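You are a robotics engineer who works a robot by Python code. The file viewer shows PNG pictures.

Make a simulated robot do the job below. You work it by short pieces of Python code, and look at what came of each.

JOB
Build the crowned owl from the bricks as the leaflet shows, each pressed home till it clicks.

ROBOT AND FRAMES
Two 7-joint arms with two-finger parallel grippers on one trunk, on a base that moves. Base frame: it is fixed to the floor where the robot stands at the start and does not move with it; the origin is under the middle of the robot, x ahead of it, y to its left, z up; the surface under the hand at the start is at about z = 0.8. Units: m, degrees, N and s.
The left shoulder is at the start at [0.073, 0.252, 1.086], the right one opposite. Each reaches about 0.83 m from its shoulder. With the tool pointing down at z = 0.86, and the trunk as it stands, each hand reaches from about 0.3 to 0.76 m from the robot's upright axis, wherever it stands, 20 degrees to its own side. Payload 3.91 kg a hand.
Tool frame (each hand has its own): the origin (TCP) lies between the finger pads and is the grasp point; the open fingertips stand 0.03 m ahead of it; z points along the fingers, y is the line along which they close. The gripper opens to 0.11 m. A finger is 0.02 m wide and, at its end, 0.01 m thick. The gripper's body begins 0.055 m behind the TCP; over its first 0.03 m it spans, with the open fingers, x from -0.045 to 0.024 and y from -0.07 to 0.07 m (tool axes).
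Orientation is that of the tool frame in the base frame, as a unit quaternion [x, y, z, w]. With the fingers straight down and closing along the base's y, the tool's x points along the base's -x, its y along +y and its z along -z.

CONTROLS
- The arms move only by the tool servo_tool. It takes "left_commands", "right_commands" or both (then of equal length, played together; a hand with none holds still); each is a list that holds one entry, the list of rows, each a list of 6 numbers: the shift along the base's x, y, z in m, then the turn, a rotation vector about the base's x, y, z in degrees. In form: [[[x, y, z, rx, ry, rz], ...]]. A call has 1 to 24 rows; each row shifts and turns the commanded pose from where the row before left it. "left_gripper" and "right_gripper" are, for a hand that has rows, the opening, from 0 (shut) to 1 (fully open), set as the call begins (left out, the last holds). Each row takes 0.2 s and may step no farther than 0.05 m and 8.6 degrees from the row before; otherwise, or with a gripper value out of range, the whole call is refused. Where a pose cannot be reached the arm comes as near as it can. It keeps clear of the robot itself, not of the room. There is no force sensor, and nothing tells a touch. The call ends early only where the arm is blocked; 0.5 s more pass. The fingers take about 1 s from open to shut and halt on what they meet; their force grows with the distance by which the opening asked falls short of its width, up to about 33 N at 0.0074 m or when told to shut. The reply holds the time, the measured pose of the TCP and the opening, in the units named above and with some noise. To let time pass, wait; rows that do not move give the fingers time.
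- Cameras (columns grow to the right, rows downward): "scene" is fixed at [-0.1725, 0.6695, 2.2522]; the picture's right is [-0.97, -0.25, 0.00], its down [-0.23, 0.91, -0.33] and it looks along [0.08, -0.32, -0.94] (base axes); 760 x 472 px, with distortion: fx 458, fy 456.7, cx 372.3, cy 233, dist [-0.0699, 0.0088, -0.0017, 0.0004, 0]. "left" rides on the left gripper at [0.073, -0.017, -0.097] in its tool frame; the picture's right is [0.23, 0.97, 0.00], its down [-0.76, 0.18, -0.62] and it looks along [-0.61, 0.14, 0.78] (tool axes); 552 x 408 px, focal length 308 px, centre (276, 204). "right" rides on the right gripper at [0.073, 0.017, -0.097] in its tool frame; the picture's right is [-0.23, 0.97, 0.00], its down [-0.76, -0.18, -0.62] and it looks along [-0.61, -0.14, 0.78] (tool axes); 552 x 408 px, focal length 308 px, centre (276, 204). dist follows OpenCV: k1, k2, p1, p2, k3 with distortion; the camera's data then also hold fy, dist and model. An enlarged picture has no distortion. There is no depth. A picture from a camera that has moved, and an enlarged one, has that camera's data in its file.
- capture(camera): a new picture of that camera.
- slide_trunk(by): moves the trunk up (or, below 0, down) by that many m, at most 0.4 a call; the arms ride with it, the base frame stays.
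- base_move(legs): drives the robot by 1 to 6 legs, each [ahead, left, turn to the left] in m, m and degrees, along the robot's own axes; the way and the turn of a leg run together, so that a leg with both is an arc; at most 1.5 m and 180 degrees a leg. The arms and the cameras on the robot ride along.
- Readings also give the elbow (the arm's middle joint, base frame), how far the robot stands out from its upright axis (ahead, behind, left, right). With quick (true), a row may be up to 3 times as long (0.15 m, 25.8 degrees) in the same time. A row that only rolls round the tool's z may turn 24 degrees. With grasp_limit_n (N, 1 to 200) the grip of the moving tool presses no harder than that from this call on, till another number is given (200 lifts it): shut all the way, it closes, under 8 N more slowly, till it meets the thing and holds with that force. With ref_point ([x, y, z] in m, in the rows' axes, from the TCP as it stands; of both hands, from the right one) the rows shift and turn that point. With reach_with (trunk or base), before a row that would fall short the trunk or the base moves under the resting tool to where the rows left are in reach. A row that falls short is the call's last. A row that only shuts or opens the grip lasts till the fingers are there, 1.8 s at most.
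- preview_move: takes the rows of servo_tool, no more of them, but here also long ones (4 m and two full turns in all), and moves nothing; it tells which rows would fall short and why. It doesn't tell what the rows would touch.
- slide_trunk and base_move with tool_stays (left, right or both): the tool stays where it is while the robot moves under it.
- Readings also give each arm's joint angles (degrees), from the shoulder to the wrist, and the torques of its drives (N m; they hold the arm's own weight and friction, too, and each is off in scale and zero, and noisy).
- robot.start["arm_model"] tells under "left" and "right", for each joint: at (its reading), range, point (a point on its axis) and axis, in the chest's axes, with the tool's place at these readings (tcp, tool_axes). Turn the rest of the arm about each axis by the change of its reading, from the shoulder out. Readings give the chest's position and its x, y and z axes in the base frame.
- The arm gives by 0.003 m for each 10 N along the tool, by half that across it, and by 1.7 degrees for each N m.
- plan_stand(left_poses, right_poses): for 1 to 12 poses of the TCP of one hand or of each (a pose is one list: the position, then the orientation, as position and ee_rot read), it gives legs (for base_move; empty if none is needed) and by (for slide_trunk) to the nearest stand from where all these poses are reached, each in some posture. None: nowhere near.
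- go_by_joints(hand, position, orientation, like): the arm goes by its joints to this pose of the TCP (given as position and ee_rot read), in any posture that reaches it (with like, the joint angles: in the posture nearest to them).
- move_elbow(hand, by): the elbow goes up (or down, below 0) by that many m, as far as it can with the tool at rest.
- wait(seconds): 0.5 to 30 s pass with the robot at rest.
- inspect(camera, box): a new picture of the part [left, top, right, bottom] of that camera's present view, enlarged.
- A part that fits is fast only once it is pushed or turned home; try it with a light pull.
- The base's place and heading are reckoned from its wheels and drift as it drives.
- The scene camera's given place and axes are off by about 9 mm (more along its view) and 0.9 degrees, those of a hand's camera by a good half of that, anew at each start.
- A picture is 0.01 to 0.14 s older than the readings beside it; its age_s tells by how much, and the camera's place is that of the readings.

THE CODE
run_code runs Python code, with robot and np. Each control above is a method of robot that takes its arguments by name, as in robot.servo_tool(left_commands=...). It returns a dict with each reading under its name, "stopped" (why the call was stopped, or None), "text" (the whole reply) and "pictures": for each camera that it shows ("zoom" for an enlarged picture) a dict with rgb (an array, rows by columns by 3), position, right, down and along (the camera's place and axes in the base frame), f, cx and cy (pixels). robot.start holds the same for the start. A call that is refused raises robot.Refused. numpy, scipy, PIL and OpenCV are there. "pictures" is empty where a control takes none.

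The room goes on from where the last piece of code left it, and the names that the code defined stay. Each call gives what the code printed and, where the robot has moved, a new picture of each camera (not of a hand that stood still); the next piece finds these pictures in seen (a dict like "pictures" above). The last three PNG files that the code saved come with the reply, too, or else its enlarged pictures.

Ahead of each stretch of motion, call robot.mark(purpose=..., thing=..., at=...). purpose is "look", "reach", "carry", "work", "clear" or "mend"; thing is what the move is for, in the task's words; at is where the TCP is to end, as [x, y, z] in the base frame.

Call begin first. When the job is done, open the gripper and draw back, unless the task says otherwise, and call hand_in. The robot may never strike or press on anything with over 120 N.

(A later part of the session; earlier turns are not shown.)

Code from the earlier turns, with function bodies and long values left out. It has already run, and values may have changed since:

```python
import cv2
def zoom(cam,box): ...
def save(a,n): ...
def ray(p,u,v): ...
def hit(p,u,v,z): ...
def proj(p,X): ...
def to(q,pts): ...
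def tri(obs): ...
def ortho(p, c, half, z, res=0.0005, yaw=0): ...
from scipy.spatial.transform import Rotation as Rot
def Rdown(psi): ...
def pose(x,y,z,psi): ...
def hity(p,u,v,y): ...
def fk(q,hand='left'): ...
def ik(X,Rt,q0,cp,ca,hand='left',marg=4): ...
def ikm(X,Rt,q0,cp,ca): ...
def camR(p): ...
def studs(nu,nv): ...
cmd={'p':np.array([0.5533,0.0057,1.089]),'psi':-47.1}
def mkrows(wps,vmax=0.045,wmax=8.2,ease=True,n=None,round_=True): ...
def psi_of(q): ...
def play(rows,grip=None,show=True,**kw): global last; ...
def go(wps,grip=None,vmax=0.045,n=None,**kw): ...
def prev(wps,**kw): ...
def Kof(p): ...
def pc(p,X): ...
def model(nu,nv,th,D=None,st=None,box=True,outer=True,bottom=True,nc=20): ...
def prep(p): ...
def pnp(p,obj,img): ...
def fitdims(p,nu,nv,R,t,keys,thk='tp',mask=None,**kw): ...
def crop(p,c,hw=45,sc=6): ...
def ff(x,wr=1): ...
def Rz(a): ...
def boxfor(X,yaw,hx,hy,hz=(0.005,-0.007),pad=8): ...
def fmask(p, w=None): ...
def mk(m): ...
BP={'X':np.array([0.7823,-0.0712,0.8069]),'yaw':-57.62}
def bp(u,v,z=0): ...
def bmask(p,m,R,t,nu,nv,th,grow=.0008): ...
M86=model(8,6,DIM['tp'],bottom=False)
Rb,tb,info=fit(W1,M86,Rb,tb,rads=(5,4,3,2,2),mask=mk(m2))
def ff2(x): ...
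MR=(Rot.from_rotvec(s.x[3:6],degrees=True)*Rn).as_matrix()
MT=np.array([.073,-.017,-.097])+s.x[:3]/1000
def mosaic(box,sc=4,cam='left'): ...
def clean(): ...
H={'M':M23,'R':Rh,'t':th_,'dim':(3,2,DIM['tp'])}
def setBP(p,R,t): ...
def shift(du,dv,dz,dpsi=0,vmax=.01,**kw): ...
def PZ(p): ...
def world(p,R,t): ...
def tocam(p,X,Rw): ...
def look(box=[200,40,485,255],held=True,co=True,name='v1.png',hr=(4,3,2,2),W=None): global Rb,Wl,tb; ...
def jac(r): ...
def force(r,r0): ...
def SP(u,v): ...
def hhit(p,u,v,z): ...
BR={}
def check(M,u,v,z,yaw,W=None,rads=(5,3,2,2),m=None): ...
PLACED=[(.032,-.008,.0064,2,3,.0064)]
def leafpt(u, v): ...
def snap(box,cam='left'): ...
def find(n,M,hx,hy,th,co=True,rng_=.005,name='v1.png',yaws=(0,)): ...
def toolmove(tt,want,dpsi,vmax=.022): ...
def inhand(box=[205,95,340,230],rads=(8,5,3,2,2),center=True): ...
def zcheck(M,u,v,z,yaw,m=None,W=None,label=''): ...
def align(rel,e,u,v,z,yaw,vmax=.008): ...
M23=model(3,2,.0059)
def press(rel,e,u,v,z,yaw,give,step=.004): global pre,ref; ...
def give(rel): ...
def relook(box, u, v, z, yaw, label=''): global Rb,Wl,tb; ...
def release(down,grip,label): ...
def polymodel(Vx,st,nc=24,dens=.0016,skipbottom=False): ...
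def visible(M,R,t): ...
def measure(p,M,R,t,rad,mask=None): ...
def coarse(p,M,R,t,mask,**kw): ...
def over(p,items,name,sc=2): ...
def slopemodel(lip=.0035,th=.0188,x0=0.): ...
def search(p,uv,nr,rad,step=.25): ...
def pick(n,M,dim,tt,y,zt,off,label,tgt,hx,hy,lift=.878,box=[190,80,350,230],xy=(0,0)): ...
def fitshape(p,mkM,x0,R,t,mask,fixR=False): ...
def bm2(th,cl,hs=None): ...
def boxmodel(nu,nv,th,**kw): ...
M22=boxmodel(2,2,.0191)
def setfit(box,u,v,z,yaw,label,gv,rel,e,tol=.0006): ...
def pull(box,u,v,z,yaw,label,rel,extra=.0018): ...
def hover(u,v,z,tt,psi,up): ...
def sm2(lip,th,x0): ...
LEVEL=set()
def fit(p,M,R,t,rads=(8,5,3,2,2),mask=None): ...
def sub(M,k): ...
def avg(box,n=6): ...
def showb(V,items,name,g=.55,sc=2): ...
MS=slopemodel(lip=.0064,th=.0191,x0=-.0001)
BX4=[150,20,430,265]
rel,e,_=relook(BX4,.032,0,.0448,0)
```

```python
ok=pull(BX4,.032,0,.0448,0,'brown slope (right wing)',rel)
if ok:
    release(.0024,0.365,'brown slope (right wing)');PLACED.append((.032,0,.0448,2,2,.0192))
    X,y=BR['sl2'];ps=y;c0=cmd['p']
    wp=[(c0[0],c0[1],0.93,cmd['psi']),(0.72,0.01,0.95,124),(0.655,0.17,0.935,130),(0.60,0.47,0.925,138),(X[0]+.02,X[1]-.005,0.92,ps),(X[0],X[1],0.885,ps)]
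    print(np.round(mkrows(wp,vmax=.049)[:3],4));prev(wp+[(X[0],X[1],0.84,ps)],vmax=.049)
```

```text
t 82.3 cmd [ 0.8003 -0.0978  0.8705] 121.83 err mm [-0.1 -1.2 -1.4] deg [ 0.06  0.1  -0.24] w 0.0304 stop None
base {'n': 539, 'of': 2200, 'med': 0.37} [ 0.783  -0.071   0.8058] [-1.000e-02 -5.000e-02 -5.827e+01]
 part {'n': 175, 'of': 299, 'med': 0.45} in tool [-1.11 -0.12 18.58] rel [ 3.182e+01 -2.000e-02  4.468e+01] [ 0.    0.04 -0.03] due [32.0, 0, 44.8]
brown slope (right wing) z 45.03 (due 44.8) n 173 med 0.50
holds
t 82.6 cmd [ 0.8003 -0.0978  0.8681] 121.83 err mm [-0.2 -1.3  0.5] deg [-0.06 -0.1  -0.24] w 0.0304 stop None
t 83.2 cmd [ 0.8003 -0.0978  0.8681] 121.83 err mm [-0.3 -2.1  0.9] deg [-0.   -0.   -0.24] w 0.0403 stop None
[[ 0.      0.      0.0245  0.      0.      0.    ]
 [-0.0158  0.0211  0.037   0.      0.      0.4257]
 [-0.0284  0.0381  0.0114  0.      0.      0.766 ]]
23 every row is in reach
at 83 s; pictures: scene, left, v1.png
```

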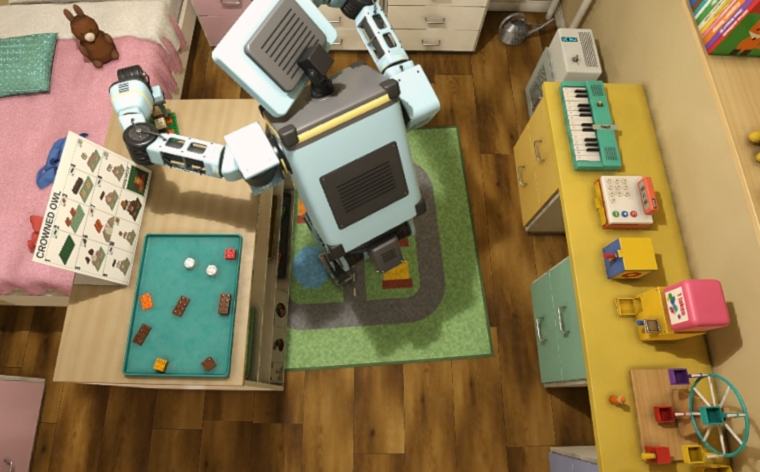

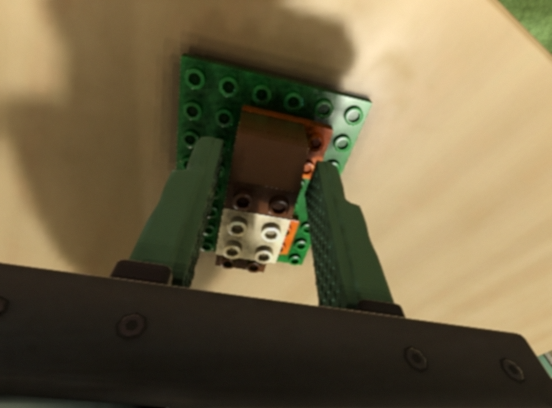

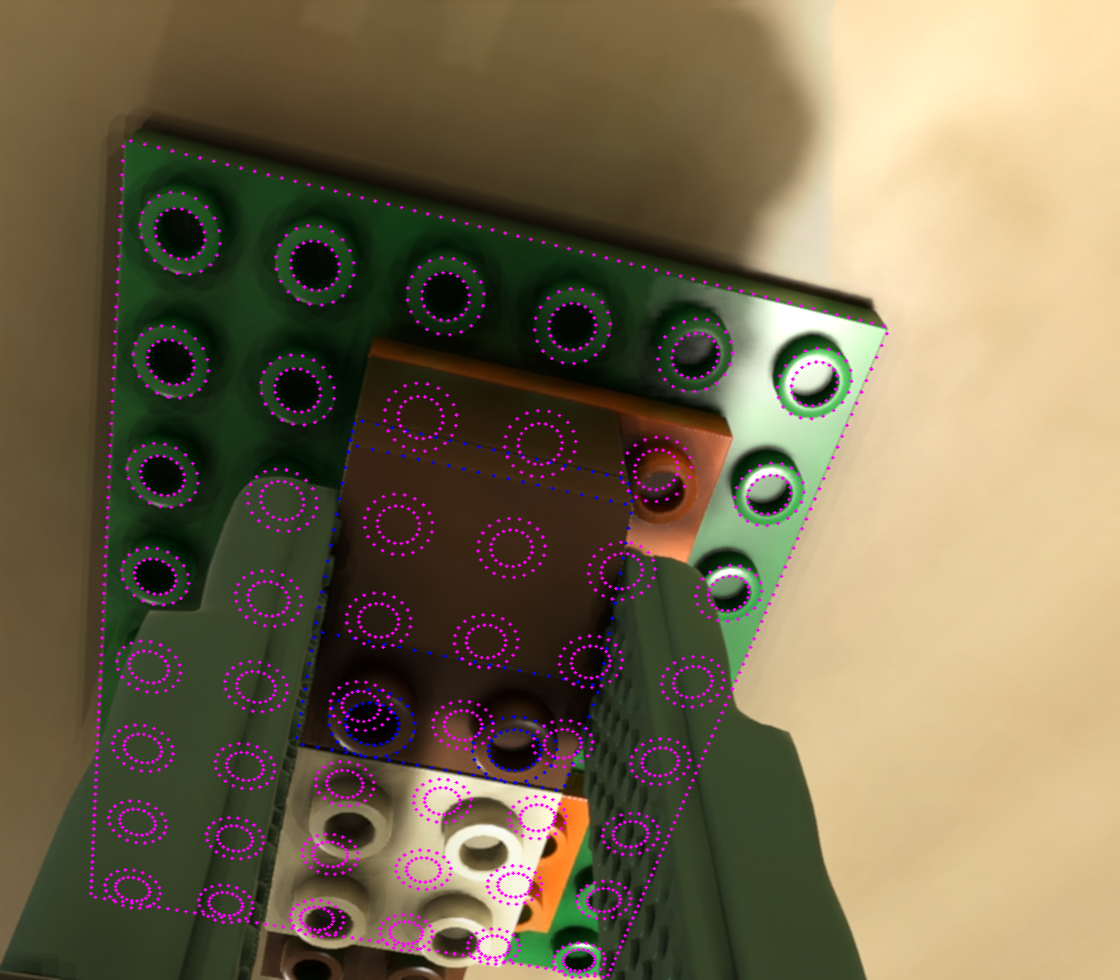

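```python
robot.mark(purpose='reach',thing='brown slope (left wing)',at=[float(X[0]),float(X[1]),0.843])
r=go(wp,vmax=.049);print(r['left_joint angles'],r['left_elbow'])
tt,y=find('sl2',MS,.016,.016,.0192)
```

```text
t 88.3 cmd [0.3238 0.6821 0.885 ] 145.84 err mm [-0.6  0.2 -0.7] deg [ 0.03  0.11 -0.14] w 0.0403 stop None
[-51.4, 12.5, 97.4, 71.7, -100.4, 96.2, -84.1] [0.1477, 0.4305, 1.0474]
sl2 {'n': 232, 'of': 299, 'med': 0.32} [0.3257 0.6838 0.8245] [-4.0000e-02 -4.0000e-02  1.4533e+02] in tool [ 1.26 -2.66 59.82]
at 88 s; pictures: scene, left, v1.png
```

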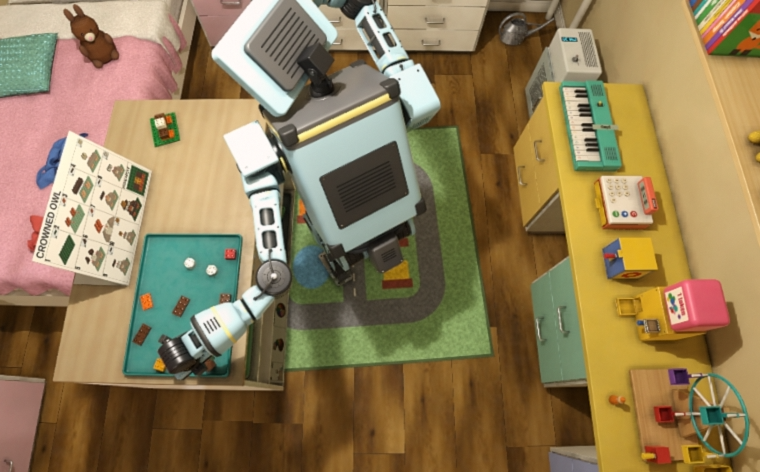

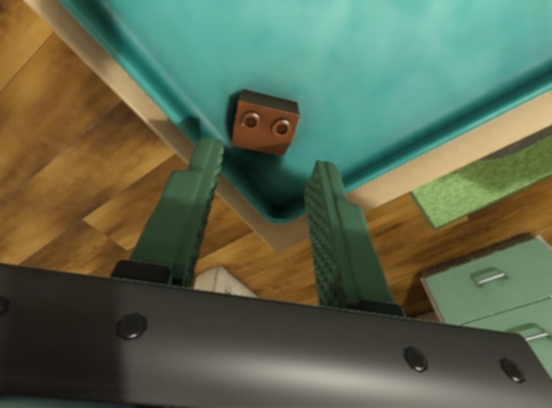

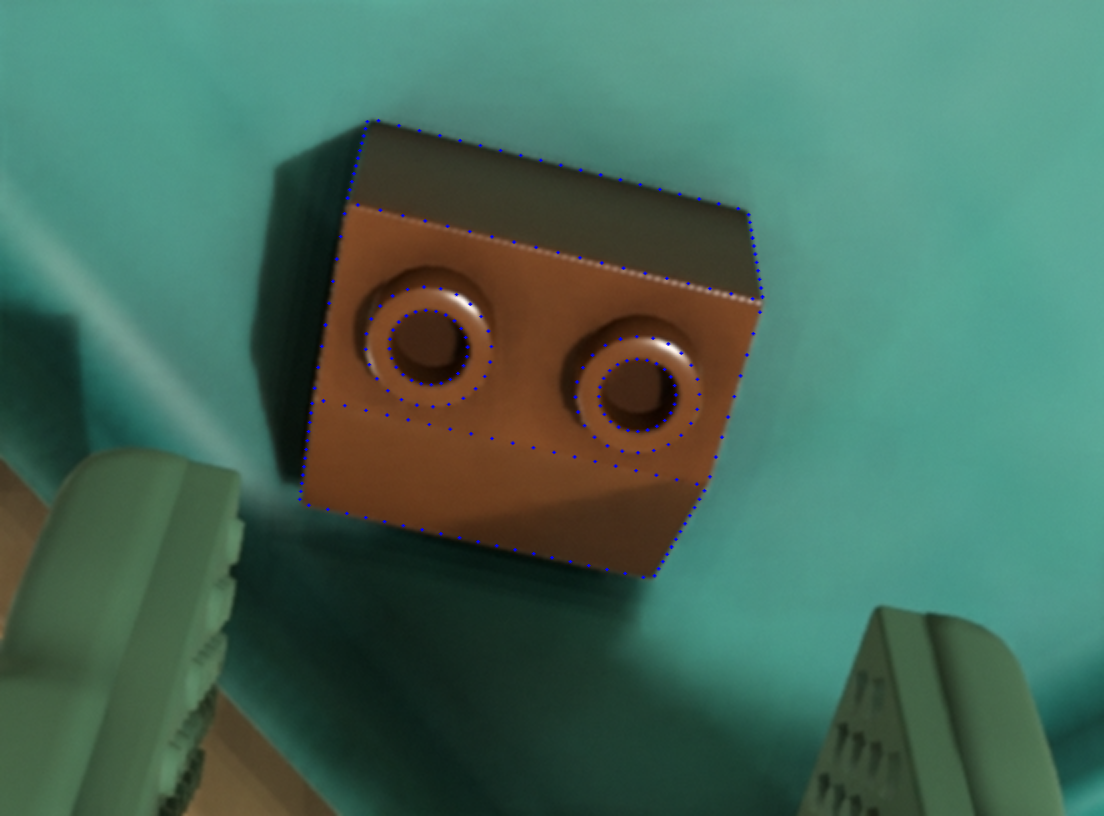

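```python
V=H['V'];Xs,ys=BR['sl2']
for z in (.8065,.812,.818,.824):
    print(z,'outer',[((hhit(V,u/2,v/2,z)-Xs)@Rz(ys)*1000).round(1)[:2] for u,v in [(0,458),(338,816)]],'fillet',[((hhit(V,u/2,v/2,z)-Xs)@Rz(ys)*1000).round(1)[:2] for u,v in [(0,190),(250,480)]])
U=snap([60,20,260,170]);save(cv2.resize(U['rgb'],None,fx=2,fy=2,interpolation=cv2.INTER_CUBIC),'v2.png')
# where the finger's tip outline would be, drawn at several heights
im=cv2.resize(U['rgb'],None,fx=2,fy=2,interpolation=cv2.INTER_CUBIC)
for z,col in ((-.012,(255,0,0)),(-.006,(255,255,0))):
    C=np.array([[-.012,-.020,z],[.008,-.020,z],[.008,-.0315,z],[-.012,-.0315,z]])
    uv=pc(U,C@H['R'].T+H['t'])*2;cv2.polylines(im,[uv.round().astype(np.int32)],True,col,1)
save(im,'v2.png')
```

```text
0.8065 outer [array([ 20.6, -42.3]), array([51.9, -7. ])] fillet [array([ -3.4, -43.9]), array([ 17.5, -20.6])]
0.812 outer [array([ 17.5, -41.3]), array([47.9, -7.1])] fillet [array([ -5.7, -42.8]), array([ 14.5, -20.3])]
0.818 outer [array([ 14.3, -40.2]), array([43.5, -7.3])] fillet [array([ -8.1, -41.7]), array([ 11.4, -20. ])]
0.824 outer [array([ 11. , -39.1]), array([39.1, -7.4])] fillet [array([-10.5, -40.5]), array([  8.2, -19.6])]
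at 88 s; pictures: v2.png
```

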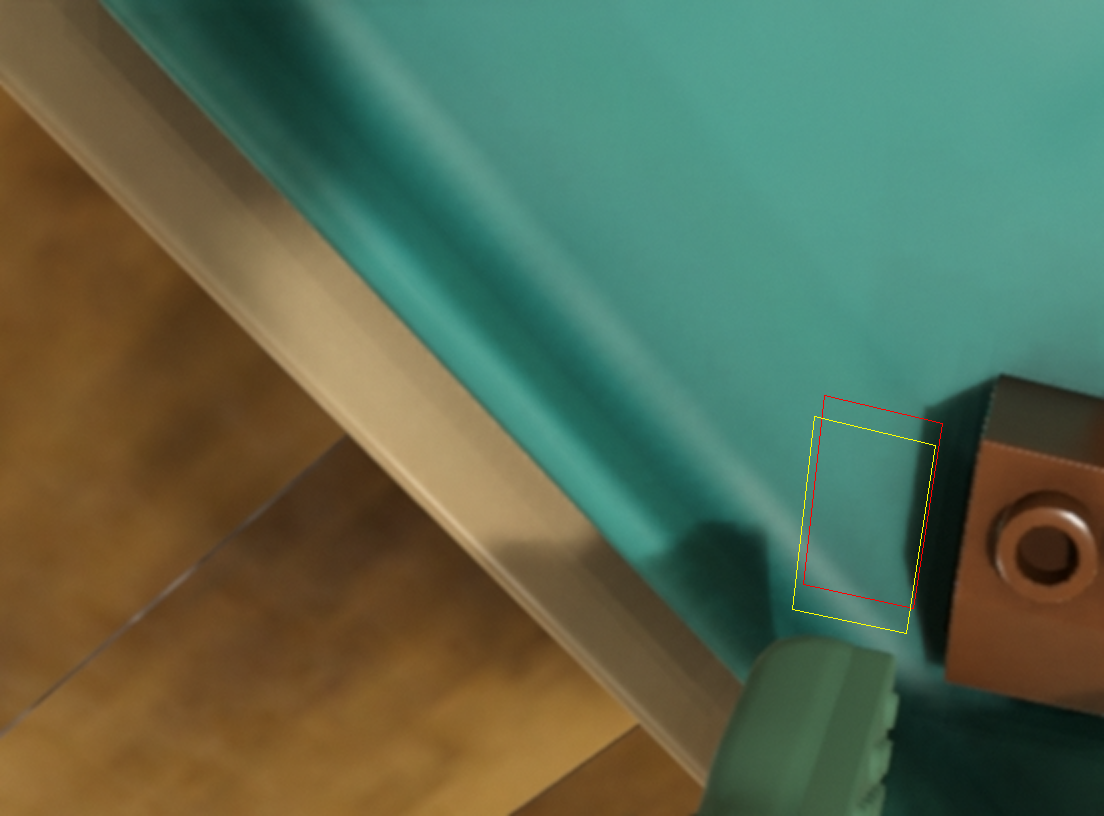

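```python
tt,dy=pick('sl2',MS,(2,2,.0192),tt,y,.019,0,'brown slope (left wing)',bp(-.032,0,.0448),.016,.016,xy=(-.003,-.001),lift=.875)
psP=BP['yaw']+180
hv=hover(-.0345,0,.0448,tt,psP,.022)
wp=[(0.345,0.675,0.925,145),(0.60,0.47,0.935,138),(0.655,0.17,0.945,130),(hv[0]-.02,hv[1]+.03,0.945,psP+1),(hv[0],hv[1],.925,psP),(*hv,psP)]
prev(wp+[(hv[0],hv[1],hv[2]-.035,psP)],vmax=.049);print(hv)
```

```text
t 89.3 cmd [0.3283 0.6811 0.8442] 145.33 err mm [-0.1  0.4  0.6] deg [ 0.18  0.18 -0.13] w 0.0403 stop None
sl2 {'n': 236, 'of': 299, 'med': 0.3} [0.3261 0.6842 0.826 ] [-2.0000e-02 -6.0000e-02  1.4539e+02] in tool [-3.25 -1.03 18.78]
t 89.9 cmd [0.3283 0.6811 0.8442] 145.33 err mm [-0.1  0.4  0.6] deg [ 0.18  0.18 -0.13] w 0.0306 stop None
t 90.8 cmd [0.3283 0.6811 0.875 ] 145.33 err mm [-0.6 -0.   2.1] deg [ 0.18  0.18 -0.13] w 0.0306 stop None
in hand {'n': 174, 'of': 299, 'med': 0.31} [-3.27 -0.14 18.92] [-0.   -0.03 -0.  ]
22 every row is in reach
[ 0.76636039 -0.04297164  0.89151984]
at 91 s; pictures: scene, left, v1.png
```

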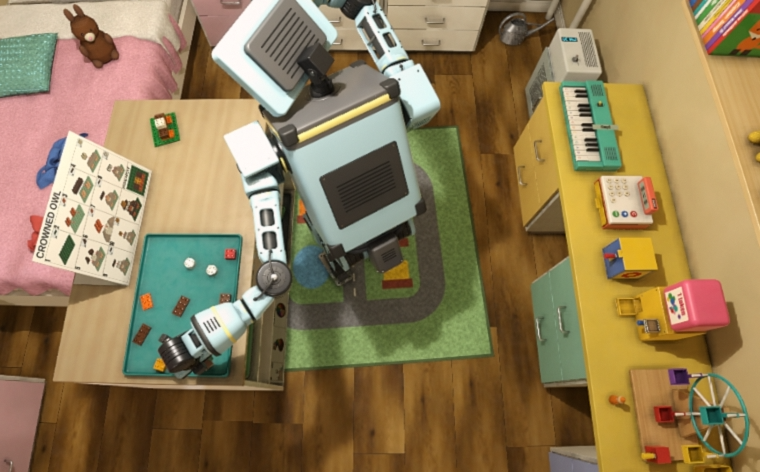

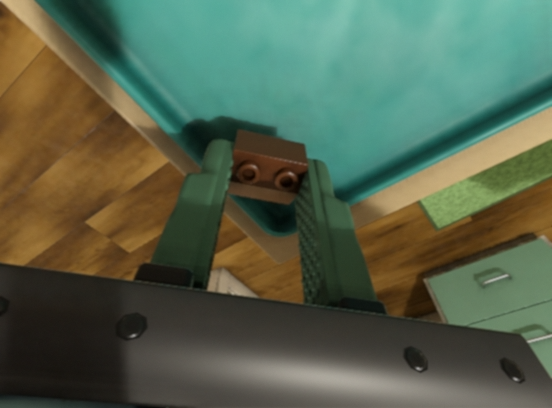

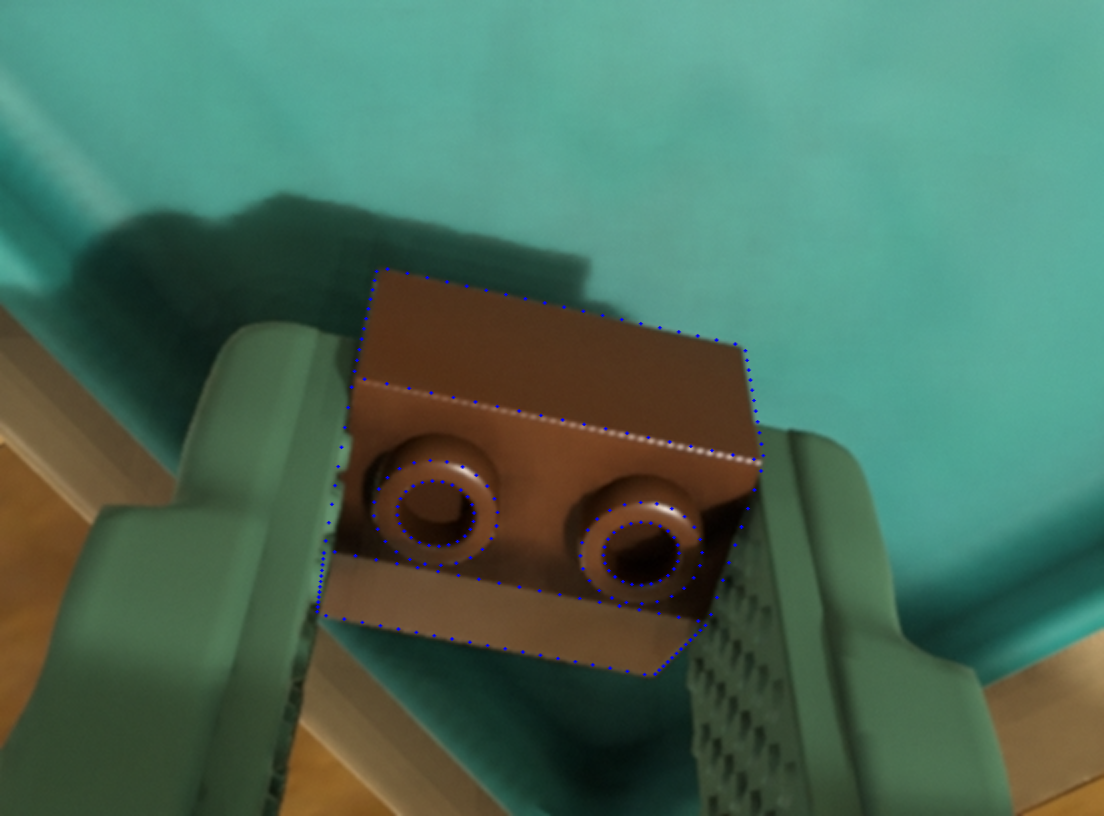

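```python
r=go(wp,vmax=.049);print(r['left_joint angles'],r['left_elbow'])
BX5=[150,0,430,230]
rel,e=look(box=BX5)
```

```text
t 95.5 cmd [ 0.7664 -0.043   0.8915] 121.73 err mm [-1.  -0.7  1.8] deg [-0.04  0.16 -0.3 ] w 0.0306 stop None
[-50.6, 112.0, 76.9, 86.2, -86.2, 85.4, 6.4] [0.6107, 0.2197, 1.1058]
held {'n': 165, 'of': 299, 'med': 0.4} in tool [-3.22 -0.18 18.85]
base {'n': 709, 'of': 2200, 'med': 0.38} [ 0.7826 -0.07    0.8075] [  0.25  -0.12 -58.32]
held rel base [-34.46  -0.35  67.  ] [ 2.3000e-01 -8.0000e-02 -1.7995e+02]
at 95 s; pictures: scene, left, v1.png
```

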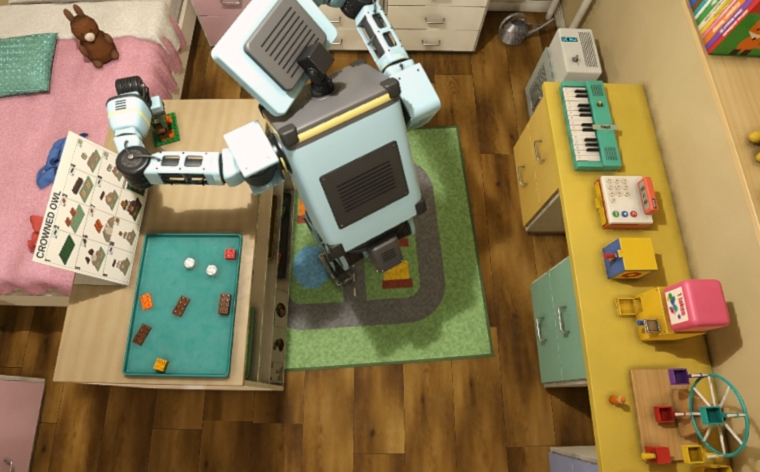

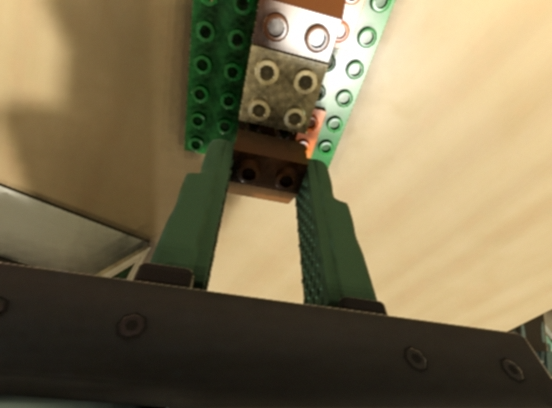

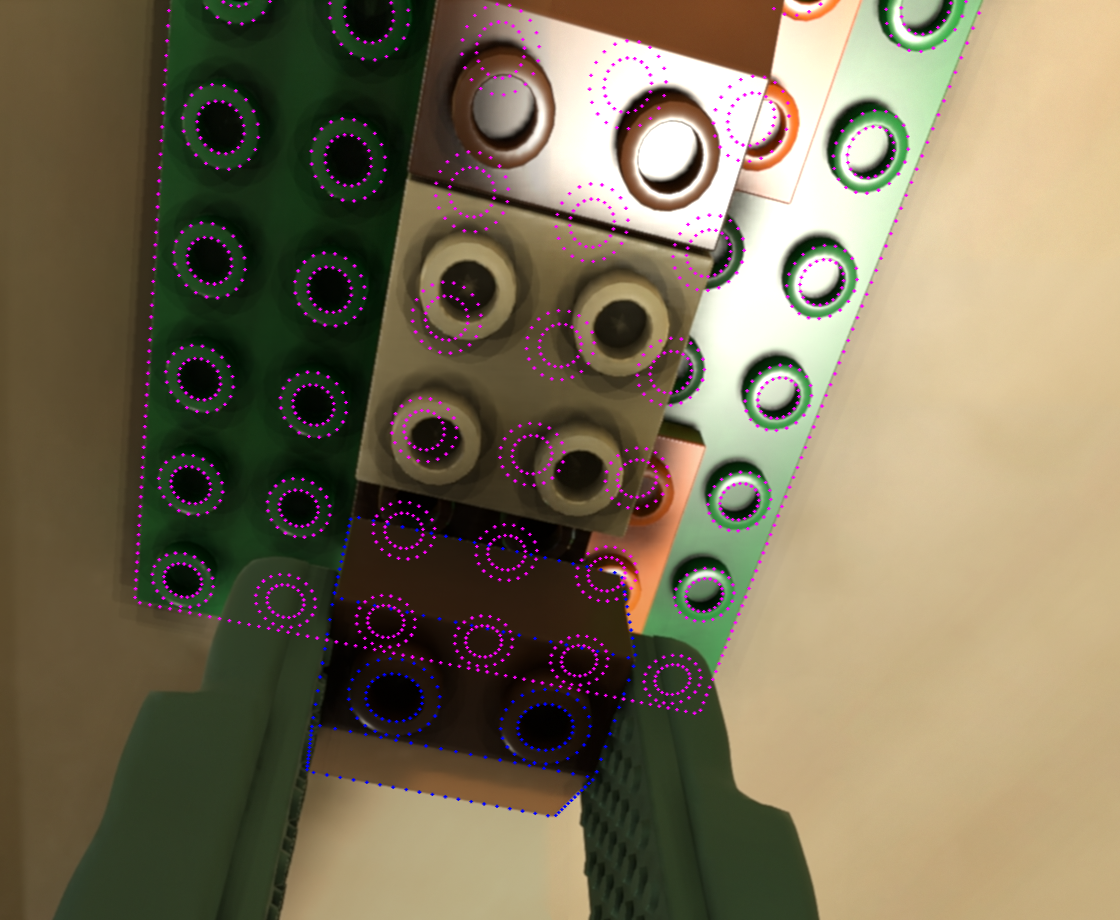

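```python
def lookf(box):
    look(box=box,held=False) if False else None
    global Wl,Rb,tb
    W=mosaic(box);Wl=W;m=bmask(W,fmask(W),H['R'],H['t'],*H['dim'])
    Rb,tb=tocam(W,BP['X'],Rz(BP['yaw']))
    for (u,v,z,nu,nv,th) in PLACED: m=bmask(W,m,Rb,tb+Rb@np.array([u,v,z]),nu,nv,th,grow=.002)
    tb=coarse(W,M86,Rb,tb,mk(m),rng_=.0028,zs=(-.002,-.001,0,.001,.002,.003))
    Rb,tb,info=fit(W,M86,Rb,tb,rads=(5,4,3,2,2),mask=mk(m));X,e=world(W,Rb,tb);print('base',info,X.round(4),e.round(2))
    if info['med']<.5: BP['X'][:2]=X[:2];BP['yaw']=e[2]
    else: print('DOUBTFUL')
    over(W,[(H['M'],H['R'],H['t']),(M86,Rb,tb)],'v1.png',sc=1)
    rel=Rb.T@(H['t']-tb);e=Rot.from_matrix(Rb.T@H['R']).as_euler('xyz',degrees=True);print('held rel base',(rel*1000).round(2),e.round(2));return rel,e
BP['X'][2]=.8064
align(rel,e,-.0328,0,.0502,180,vmax=.008)
rel,e=lookf(BX5)
```

```text
t 96.4 cmd [ 0.7675 -0.0442  0.8747] 121.69 err mm [ 1.1 -0.8  1.7] deg [-0.04  0.16 -0.25] w 0.0306 stop None
base {'n': 637, 'of': 2200, 'med': 0.39} [ 0.7842 -0.071   0.8073] [  0.28  -0.07 -58.41]
held rel base [-33.47   0.71  50.28] [ 2.7000e-01 -3.0000e-02 -1.7991e+02]
at 96 s; pictures: scene, left, v1.png
```

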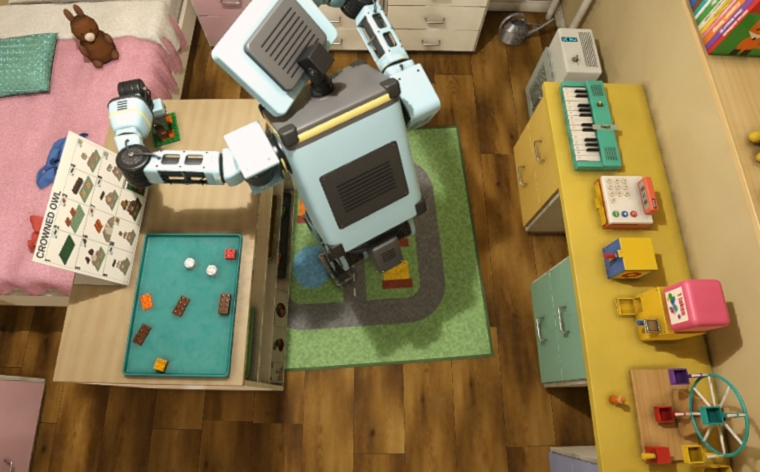

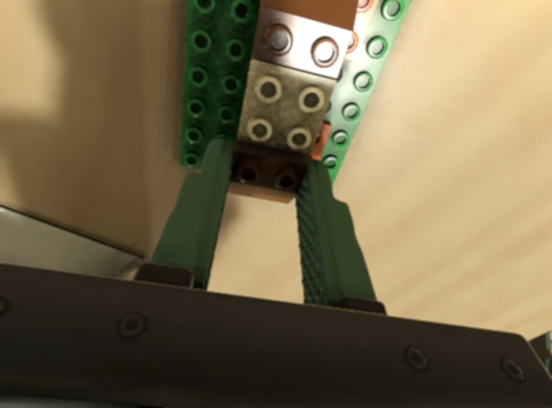

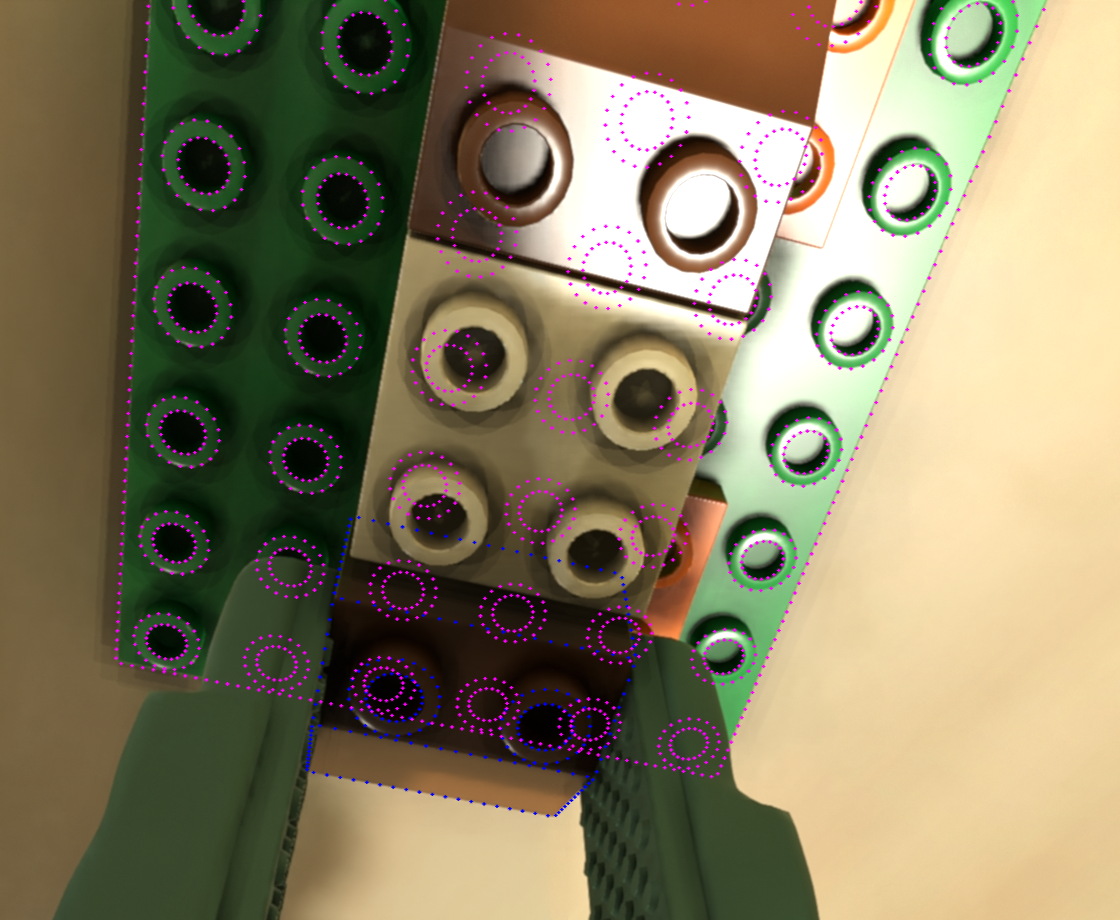

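```python
shift(.0013,-.0007,-.0005,-.05)
rel,e=lookf(BX5)
def occl(W,parts):
    m=fmask(W)
    for (u,v,z,nu,nv,th) in parts: m=bmask(W,m,Rb,tb+Rb@np.array([u,v,z]),nu,nv,th,grow=.0003)
    return m
if abs(rel[0]+.032)<.0008 and abs(rel[1])<.0008:
    robot.mark(purpose='work',thing='brown slope (left wing): press home',at=[float(a) for a in cmd['p']-[0,0,rel[2]-.0448]])
    press(rel,e,-.0321,0,.0448,180,.0105)
    rel,e=lookf(BX5);print('give',give(rel))
    zcheck(MS,-.032,0,.0448,180,label='left slope',m=occl(Wl,[(0,0,.0448,2,2,.0192)]));zcheck(M22,0,0,.0448,0,label='tan');zcheck(MS,.032,0,.0448,0,label='right slope');
```

```text
t 96.8 cmd [ 0.7676 -0.0457  0.8742] 121.64 err mm [ 1.7 -0.2  2.8] deg [-0.04  0.16 -0.2 ] w 0.0306 stop None
base {'n': 647, 'of': 2200, 'med': 0.41} [ 0.7846 -0.0708  0.8077] [ 2.700e-01 -3.000e-02 -5.844e+01]
held rel base [-32.4    0.44  50.43] [ 2.5000e-01  1.0000e-02 -1.7993e+02]
t 98.3 cmd [ 0.7674 -0.0462  0.8581] 121.57 err mm [ 0.6 -1.  13.3] deg [ 0.04 -0.16  0.02] w 0.0306 stop None
force [-0.3  7.9 29.2]
base {'n': 619, 'of': 2200, 'med': 0.4} [ 0.7832 -0.0715  0.8074] [-3.000e-02 -7.000e-02 -5.838e+01]
held rel base [-3.184e+01 -4.000e-02  4.515e+01] [-5.0000e-02 -3.0000e-02  1.7995e+02]
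give 0.01084887907586933
left slope z 44.94 (due 44.8) n 122 med 0.40
tan z 44.93 (due 44.8) n 259 med 0.64
right slope z 44.68 (due 44.8) n 135 med 0.72
at 98 s; pictures: scene, left, v1.png
```

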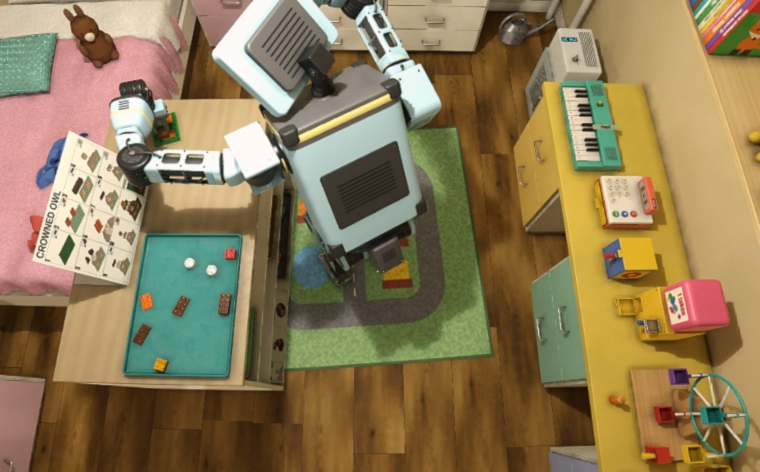

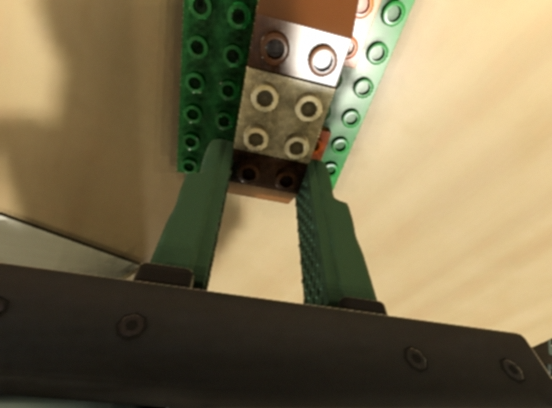

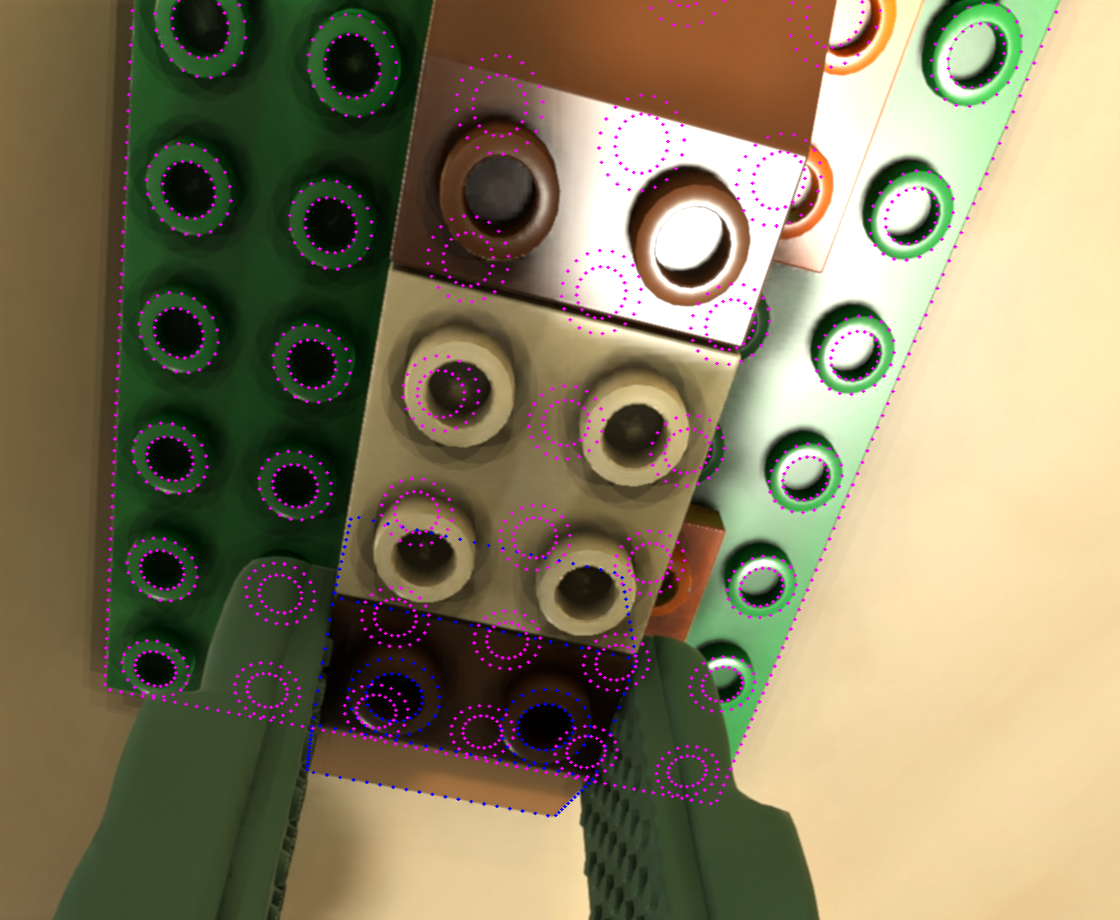

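```python
def pullf(box,u,v,z,yaw,label,rel,extra=.0025,parts=()):
    g=give(rel)
    robot.mark(purpose='work',thing=label+': light pull',at=[float(a) for a in cmd['p']+[0,0,g+extra]])
    shift(0,0,g+extra,vmax=.007)
    rel2,e=lookf(box);zcheck(H['M'],u,v,z,yaw,label=label,m=occl(Wl,parts))
    ok=abs(rel2[2]-rel[2])<.0003;print('holds' if ok else 'CAME LOOSE');return ok
ok=pullf(BX5,-.032,0,.0448,180,'brown slope (left wing)',rel,parts=[(0,0,.0448,2,2,.0192)])
if ok:
    release(.003,0.40,'brown slope (left wing)');PLACED.append((-.032,0,.0448,2,2,.0192))
    BPC=cmd['p']+Rdown(cmd['psi']).as_matrix()@(MT+MR@H['t'])-Rz(BP['yaw'])@np.array([-.032,0,.0448]);BPC[2]=.8058;print(BPC)
    X,y=BR['or2'];ps=y+90;c0=cmd['p']
    wp=[(c0[0],c0[1],0.93,cmd['psi']),(0.70,0.05,0.945,132),(0.645,0.22,0.935,160),(X[0]+.003,X[1]-.05,0.92,ps-6),(X[0],X[1],0.878,ps)]
    print(np.round(mkrows(wp,vmax=.049)[:3],4));prev(wp+[(X[0],X[1],0.836,ps)],vmax=.049)
```

```text
t 99.7 cmd [ 0.7674 -0.0462  0.8714] 121.57 err mm [ 0.3 -0.3  1. ] deg [-0.14  0.21  0.02] w 0.0306 stop None
base {'n': 647, 'of': 2200, 'med': 0.4} [ 0.7829 -0.0708  0.8084] [-4.000e-02 -1.100e-01 -5.836e+01]
held rel base [-31.83  -0.05  45.2 ] [-6.0000e-02 -7.0000e-02  1.7992e+02]
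brown slope (left wing) z 44.98 (due 44.8) n 121 med 0.44
holds
t 100.7 cmd [ 0.7674 -0.0462  0.8684] 121.57 err mm [-0.4 -1.6  3.3] deg [ 0.1  -0.06  0.02] w 0.0306 stop None
t 101.4 cmd [ 0.7674 -0.0462  0.8684] 121.57 err mm [ 1.5 -1.2  0.4] deg [ 0.1  -0.06  0.02] w 0.0445 stop None
[ 0.78265131 -0.07056843  0.8058    ]
[[ 0.      0.      0.024   0.      0.      0.    ]
 [-0.0142  0.0203  0.037   0.      0.      2.2009]
 [-0.0267  0.0386  0.0096  0.      0.      4.2377]]
17 every row is in reach
at 101 s; pictures: scene, left, v1.png
```

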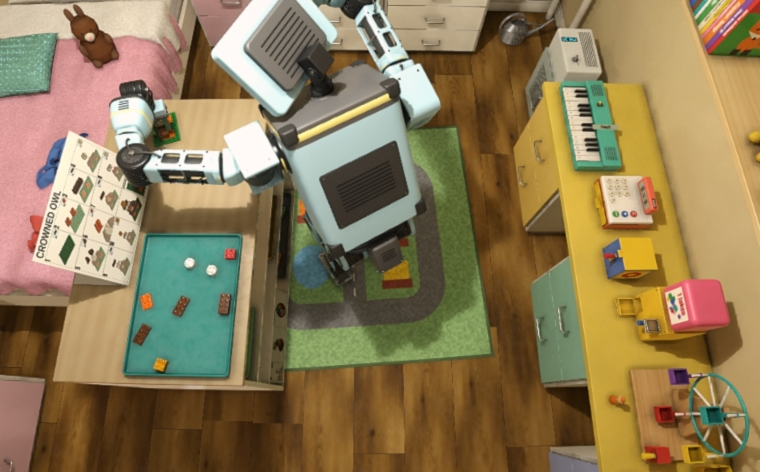

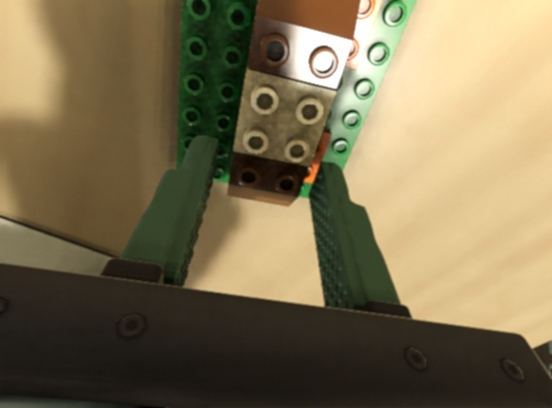

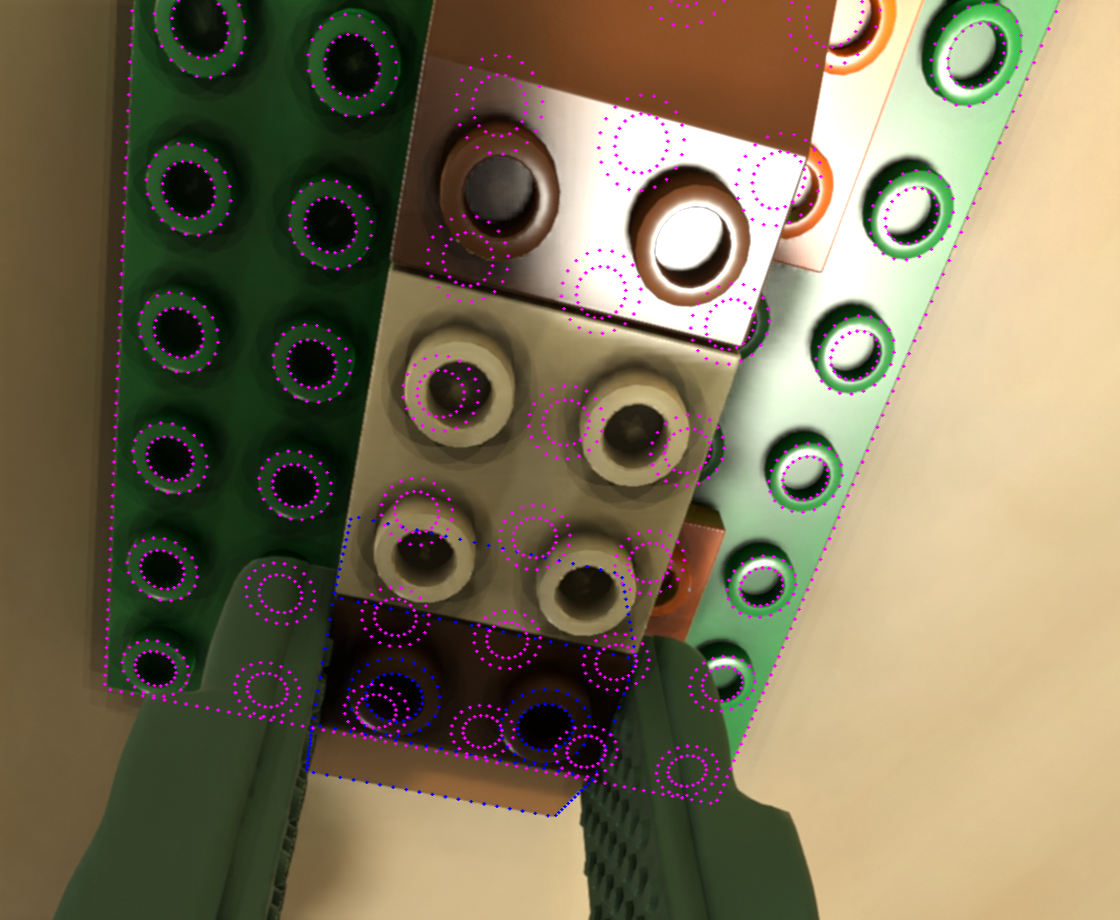

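```python
robot.mark(purpose='reach',thing='orange 2x3 plate (beak)',at=[float(X[0]),float(X[1]),0.839])
r=go(wp,grip=0.50,vmax=.049);print(r['left_joint angles'],r['left_elbow'])
tt,y=find('or2',M23,.024,.016,.0064)
def outline(box,rects,name='v2.png'):
    U=snap(box);im=cv2.resize(U['rgb'],None,fx=2,fy=2,interpolation=cv2.INTER_CUBIC)
    for C,col in rects:
        uv=pc(U,np.array(C)@H['R'].T+H['t'])*2;cv2.polylines(im,[uv.round().astype(np.int32)],True,col,1)
    save(im,name);return U
rc=lambda s,z:[[s*.0265,-.01,z],[s*.0265,.01,z],[s*.038,.01,z],[s*.038,-.01,z]]
U=outline([170,50,400,220],[(rc(s,z),c) for s in(-1,1) for z,c in((-.004,(255,0,0)),(.006,(255,255,0)))])
```

```text
t 105.0 cmd [0.5897 0.5496 0.878 ] 217.09 err mm [ 0.1 -0.4 -0.6] deg [ 0.11  0.04 -0.25] w 0.0554 stop None
[-46.2, 38.2, 91.2, 83.6, -101.3, 98.1, 25.0] [0.2978, 0.4564, 1.0328]
or2 {'n': 367, 'of': 440, 'med': 0.31} [0.5906 0.5483 0.8117] [ -0.6   -0.46 125.69] in tool [ 0.15  1.2  65.74]
at 105 s; pictures: scene, left, v1.png, v2.png
```

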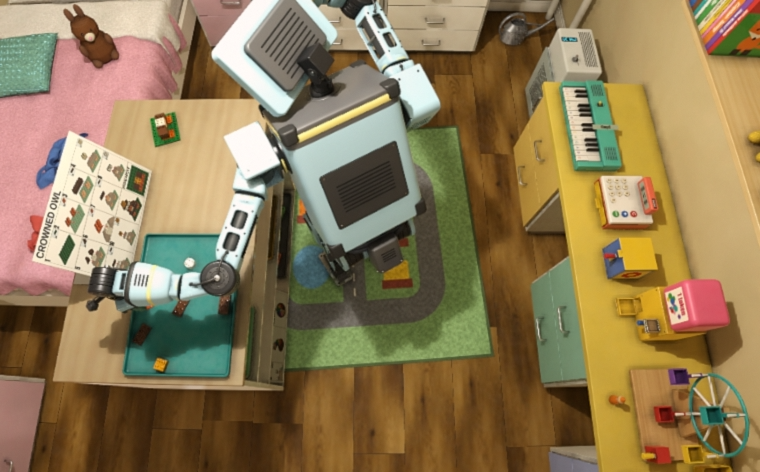

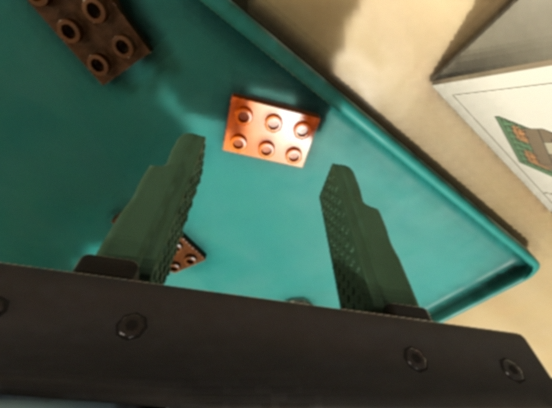

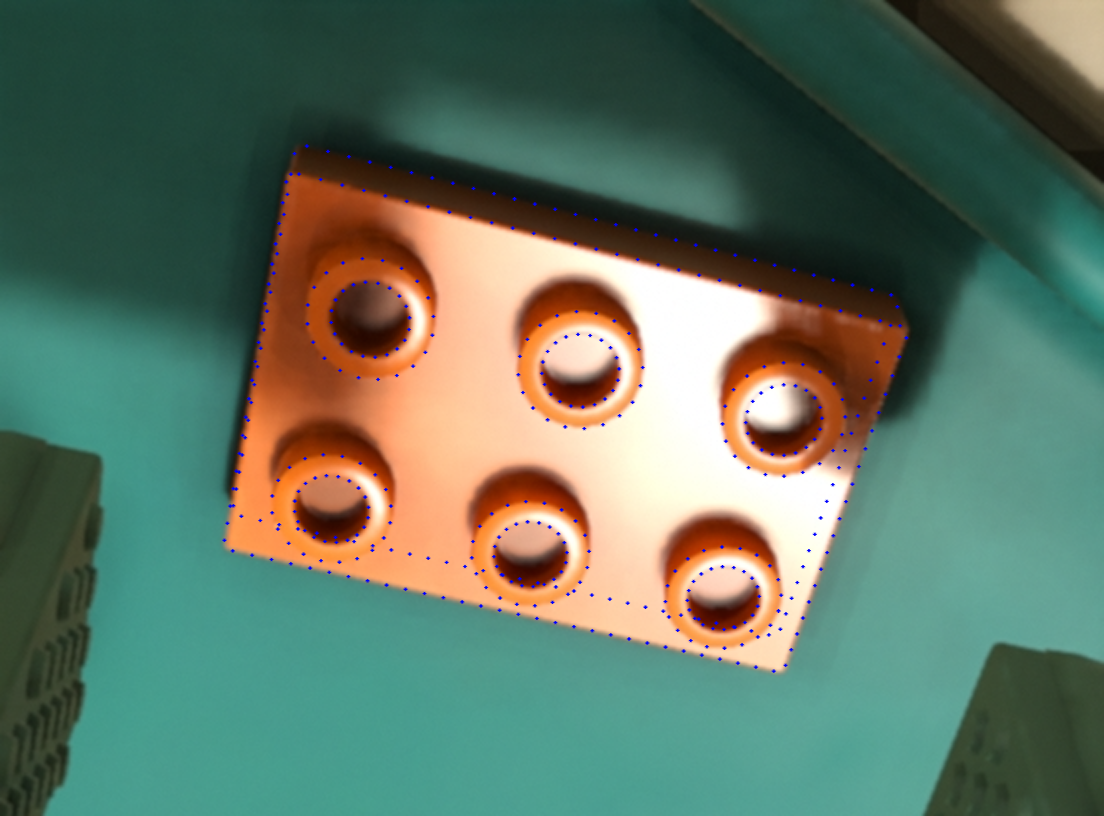

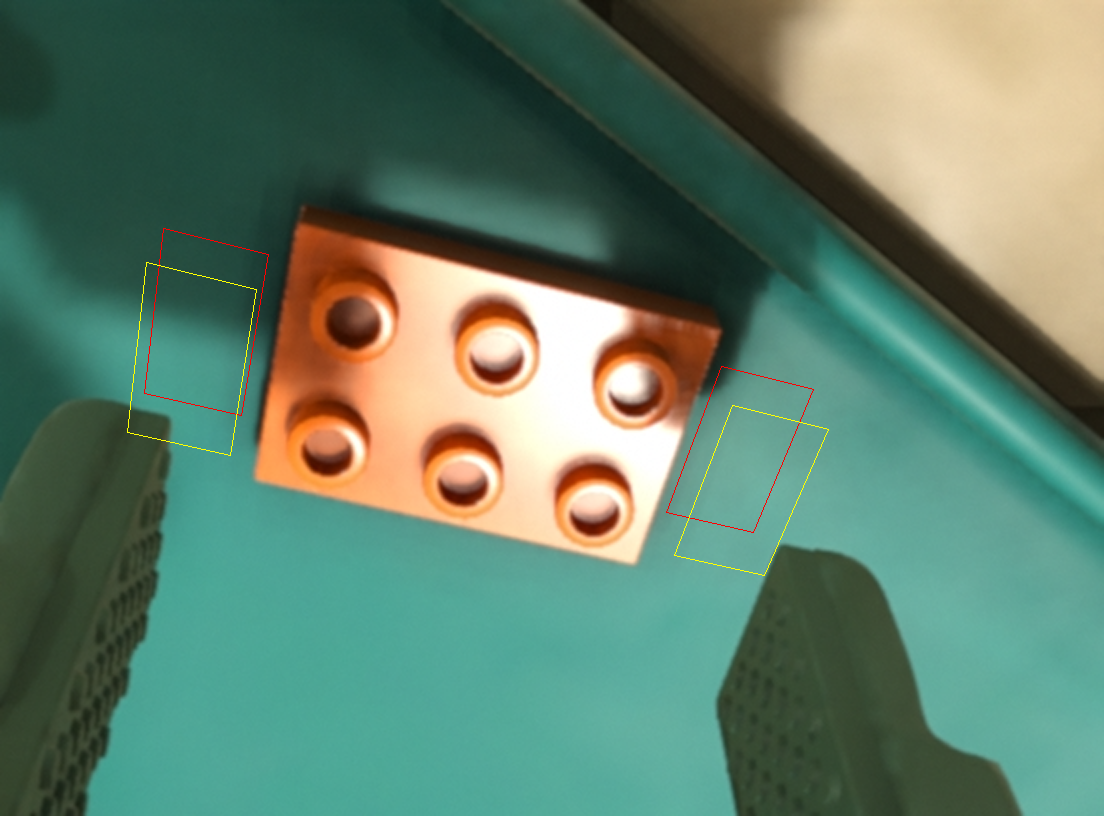

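```python
M23b=boxmodel(3,2,.006);LEVEL.add(id(M23b[0]))
tt,y=find('or2',M23b,.024,.016,.0064,co=False)
tt,dy=pick('or2',M23b,(3,2,.0064),tt,y,.0258,0,'orange 2x3 plate (beak)',bp(0,-.008,.0512),.024,.016,lift=.872,box=[190,100,350,225])
psP=BP['yaw']+180
hv=hover(0,-.008,.0512,tt,psP,.011)
wp=[(0.592,0.53,0.925,212),(0.645,0.22,0.95,160),(hv[0]-.025,hv[1]+.035,0.95,psP+4),(hv[0],hv[1],.925,psP),(*hv,psP)]
prev(wp+[(hv[0],hv[1],hv[2]-.025,psP)],vmax=.049);print(hv)
```

```text
or2 {'n': 418, 'of': 492, 'med': 0.48} [0.5907 0.5484 0.8117] [-3.0000e-02 -3.0000e-02  1.2585e+02] in tool [ 0.2   1.21 65.66]
t 106.1 cmd [0.5906 0.5487 0.8381] 215.85 err mm [ 1.1 -0.3  1.3] deg [0.11 0.04 0.04] w 0.0554 stop None
or2 {'n': 409, 'of': 492, 'med': 0.44} [0.5907 0.5495 0.8134] [-2.0000e-02 -0.0000e+00  1.2563e+02] in tool [-0.14 -1.47 26.04]
t 107.0 cmd [0.5906 0.5487 0.8381] 215.85 err mm [ 1.1 -0.   1. ] deg [0.11 0.04 0.04] w 0.0467 stop None
t 108.1 cmd [0.5906 0.5487 0.872 ] 215.85 err mm [-0.2 -0.7  1.3] deg [ 0.14 -0.07  0.04] w 0.0467 stop None
in hand {'n': 357, 'of': 492, 'med': 0.45} [-0.76 -0.08 26.34] [-0.000e+00  1.000e-02 -9.019e+01]
17 every row is in reach
[ 0.77617104 -0.07544948  0.89434319]
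at 108 s; pictures: scene, left, v1.png
```

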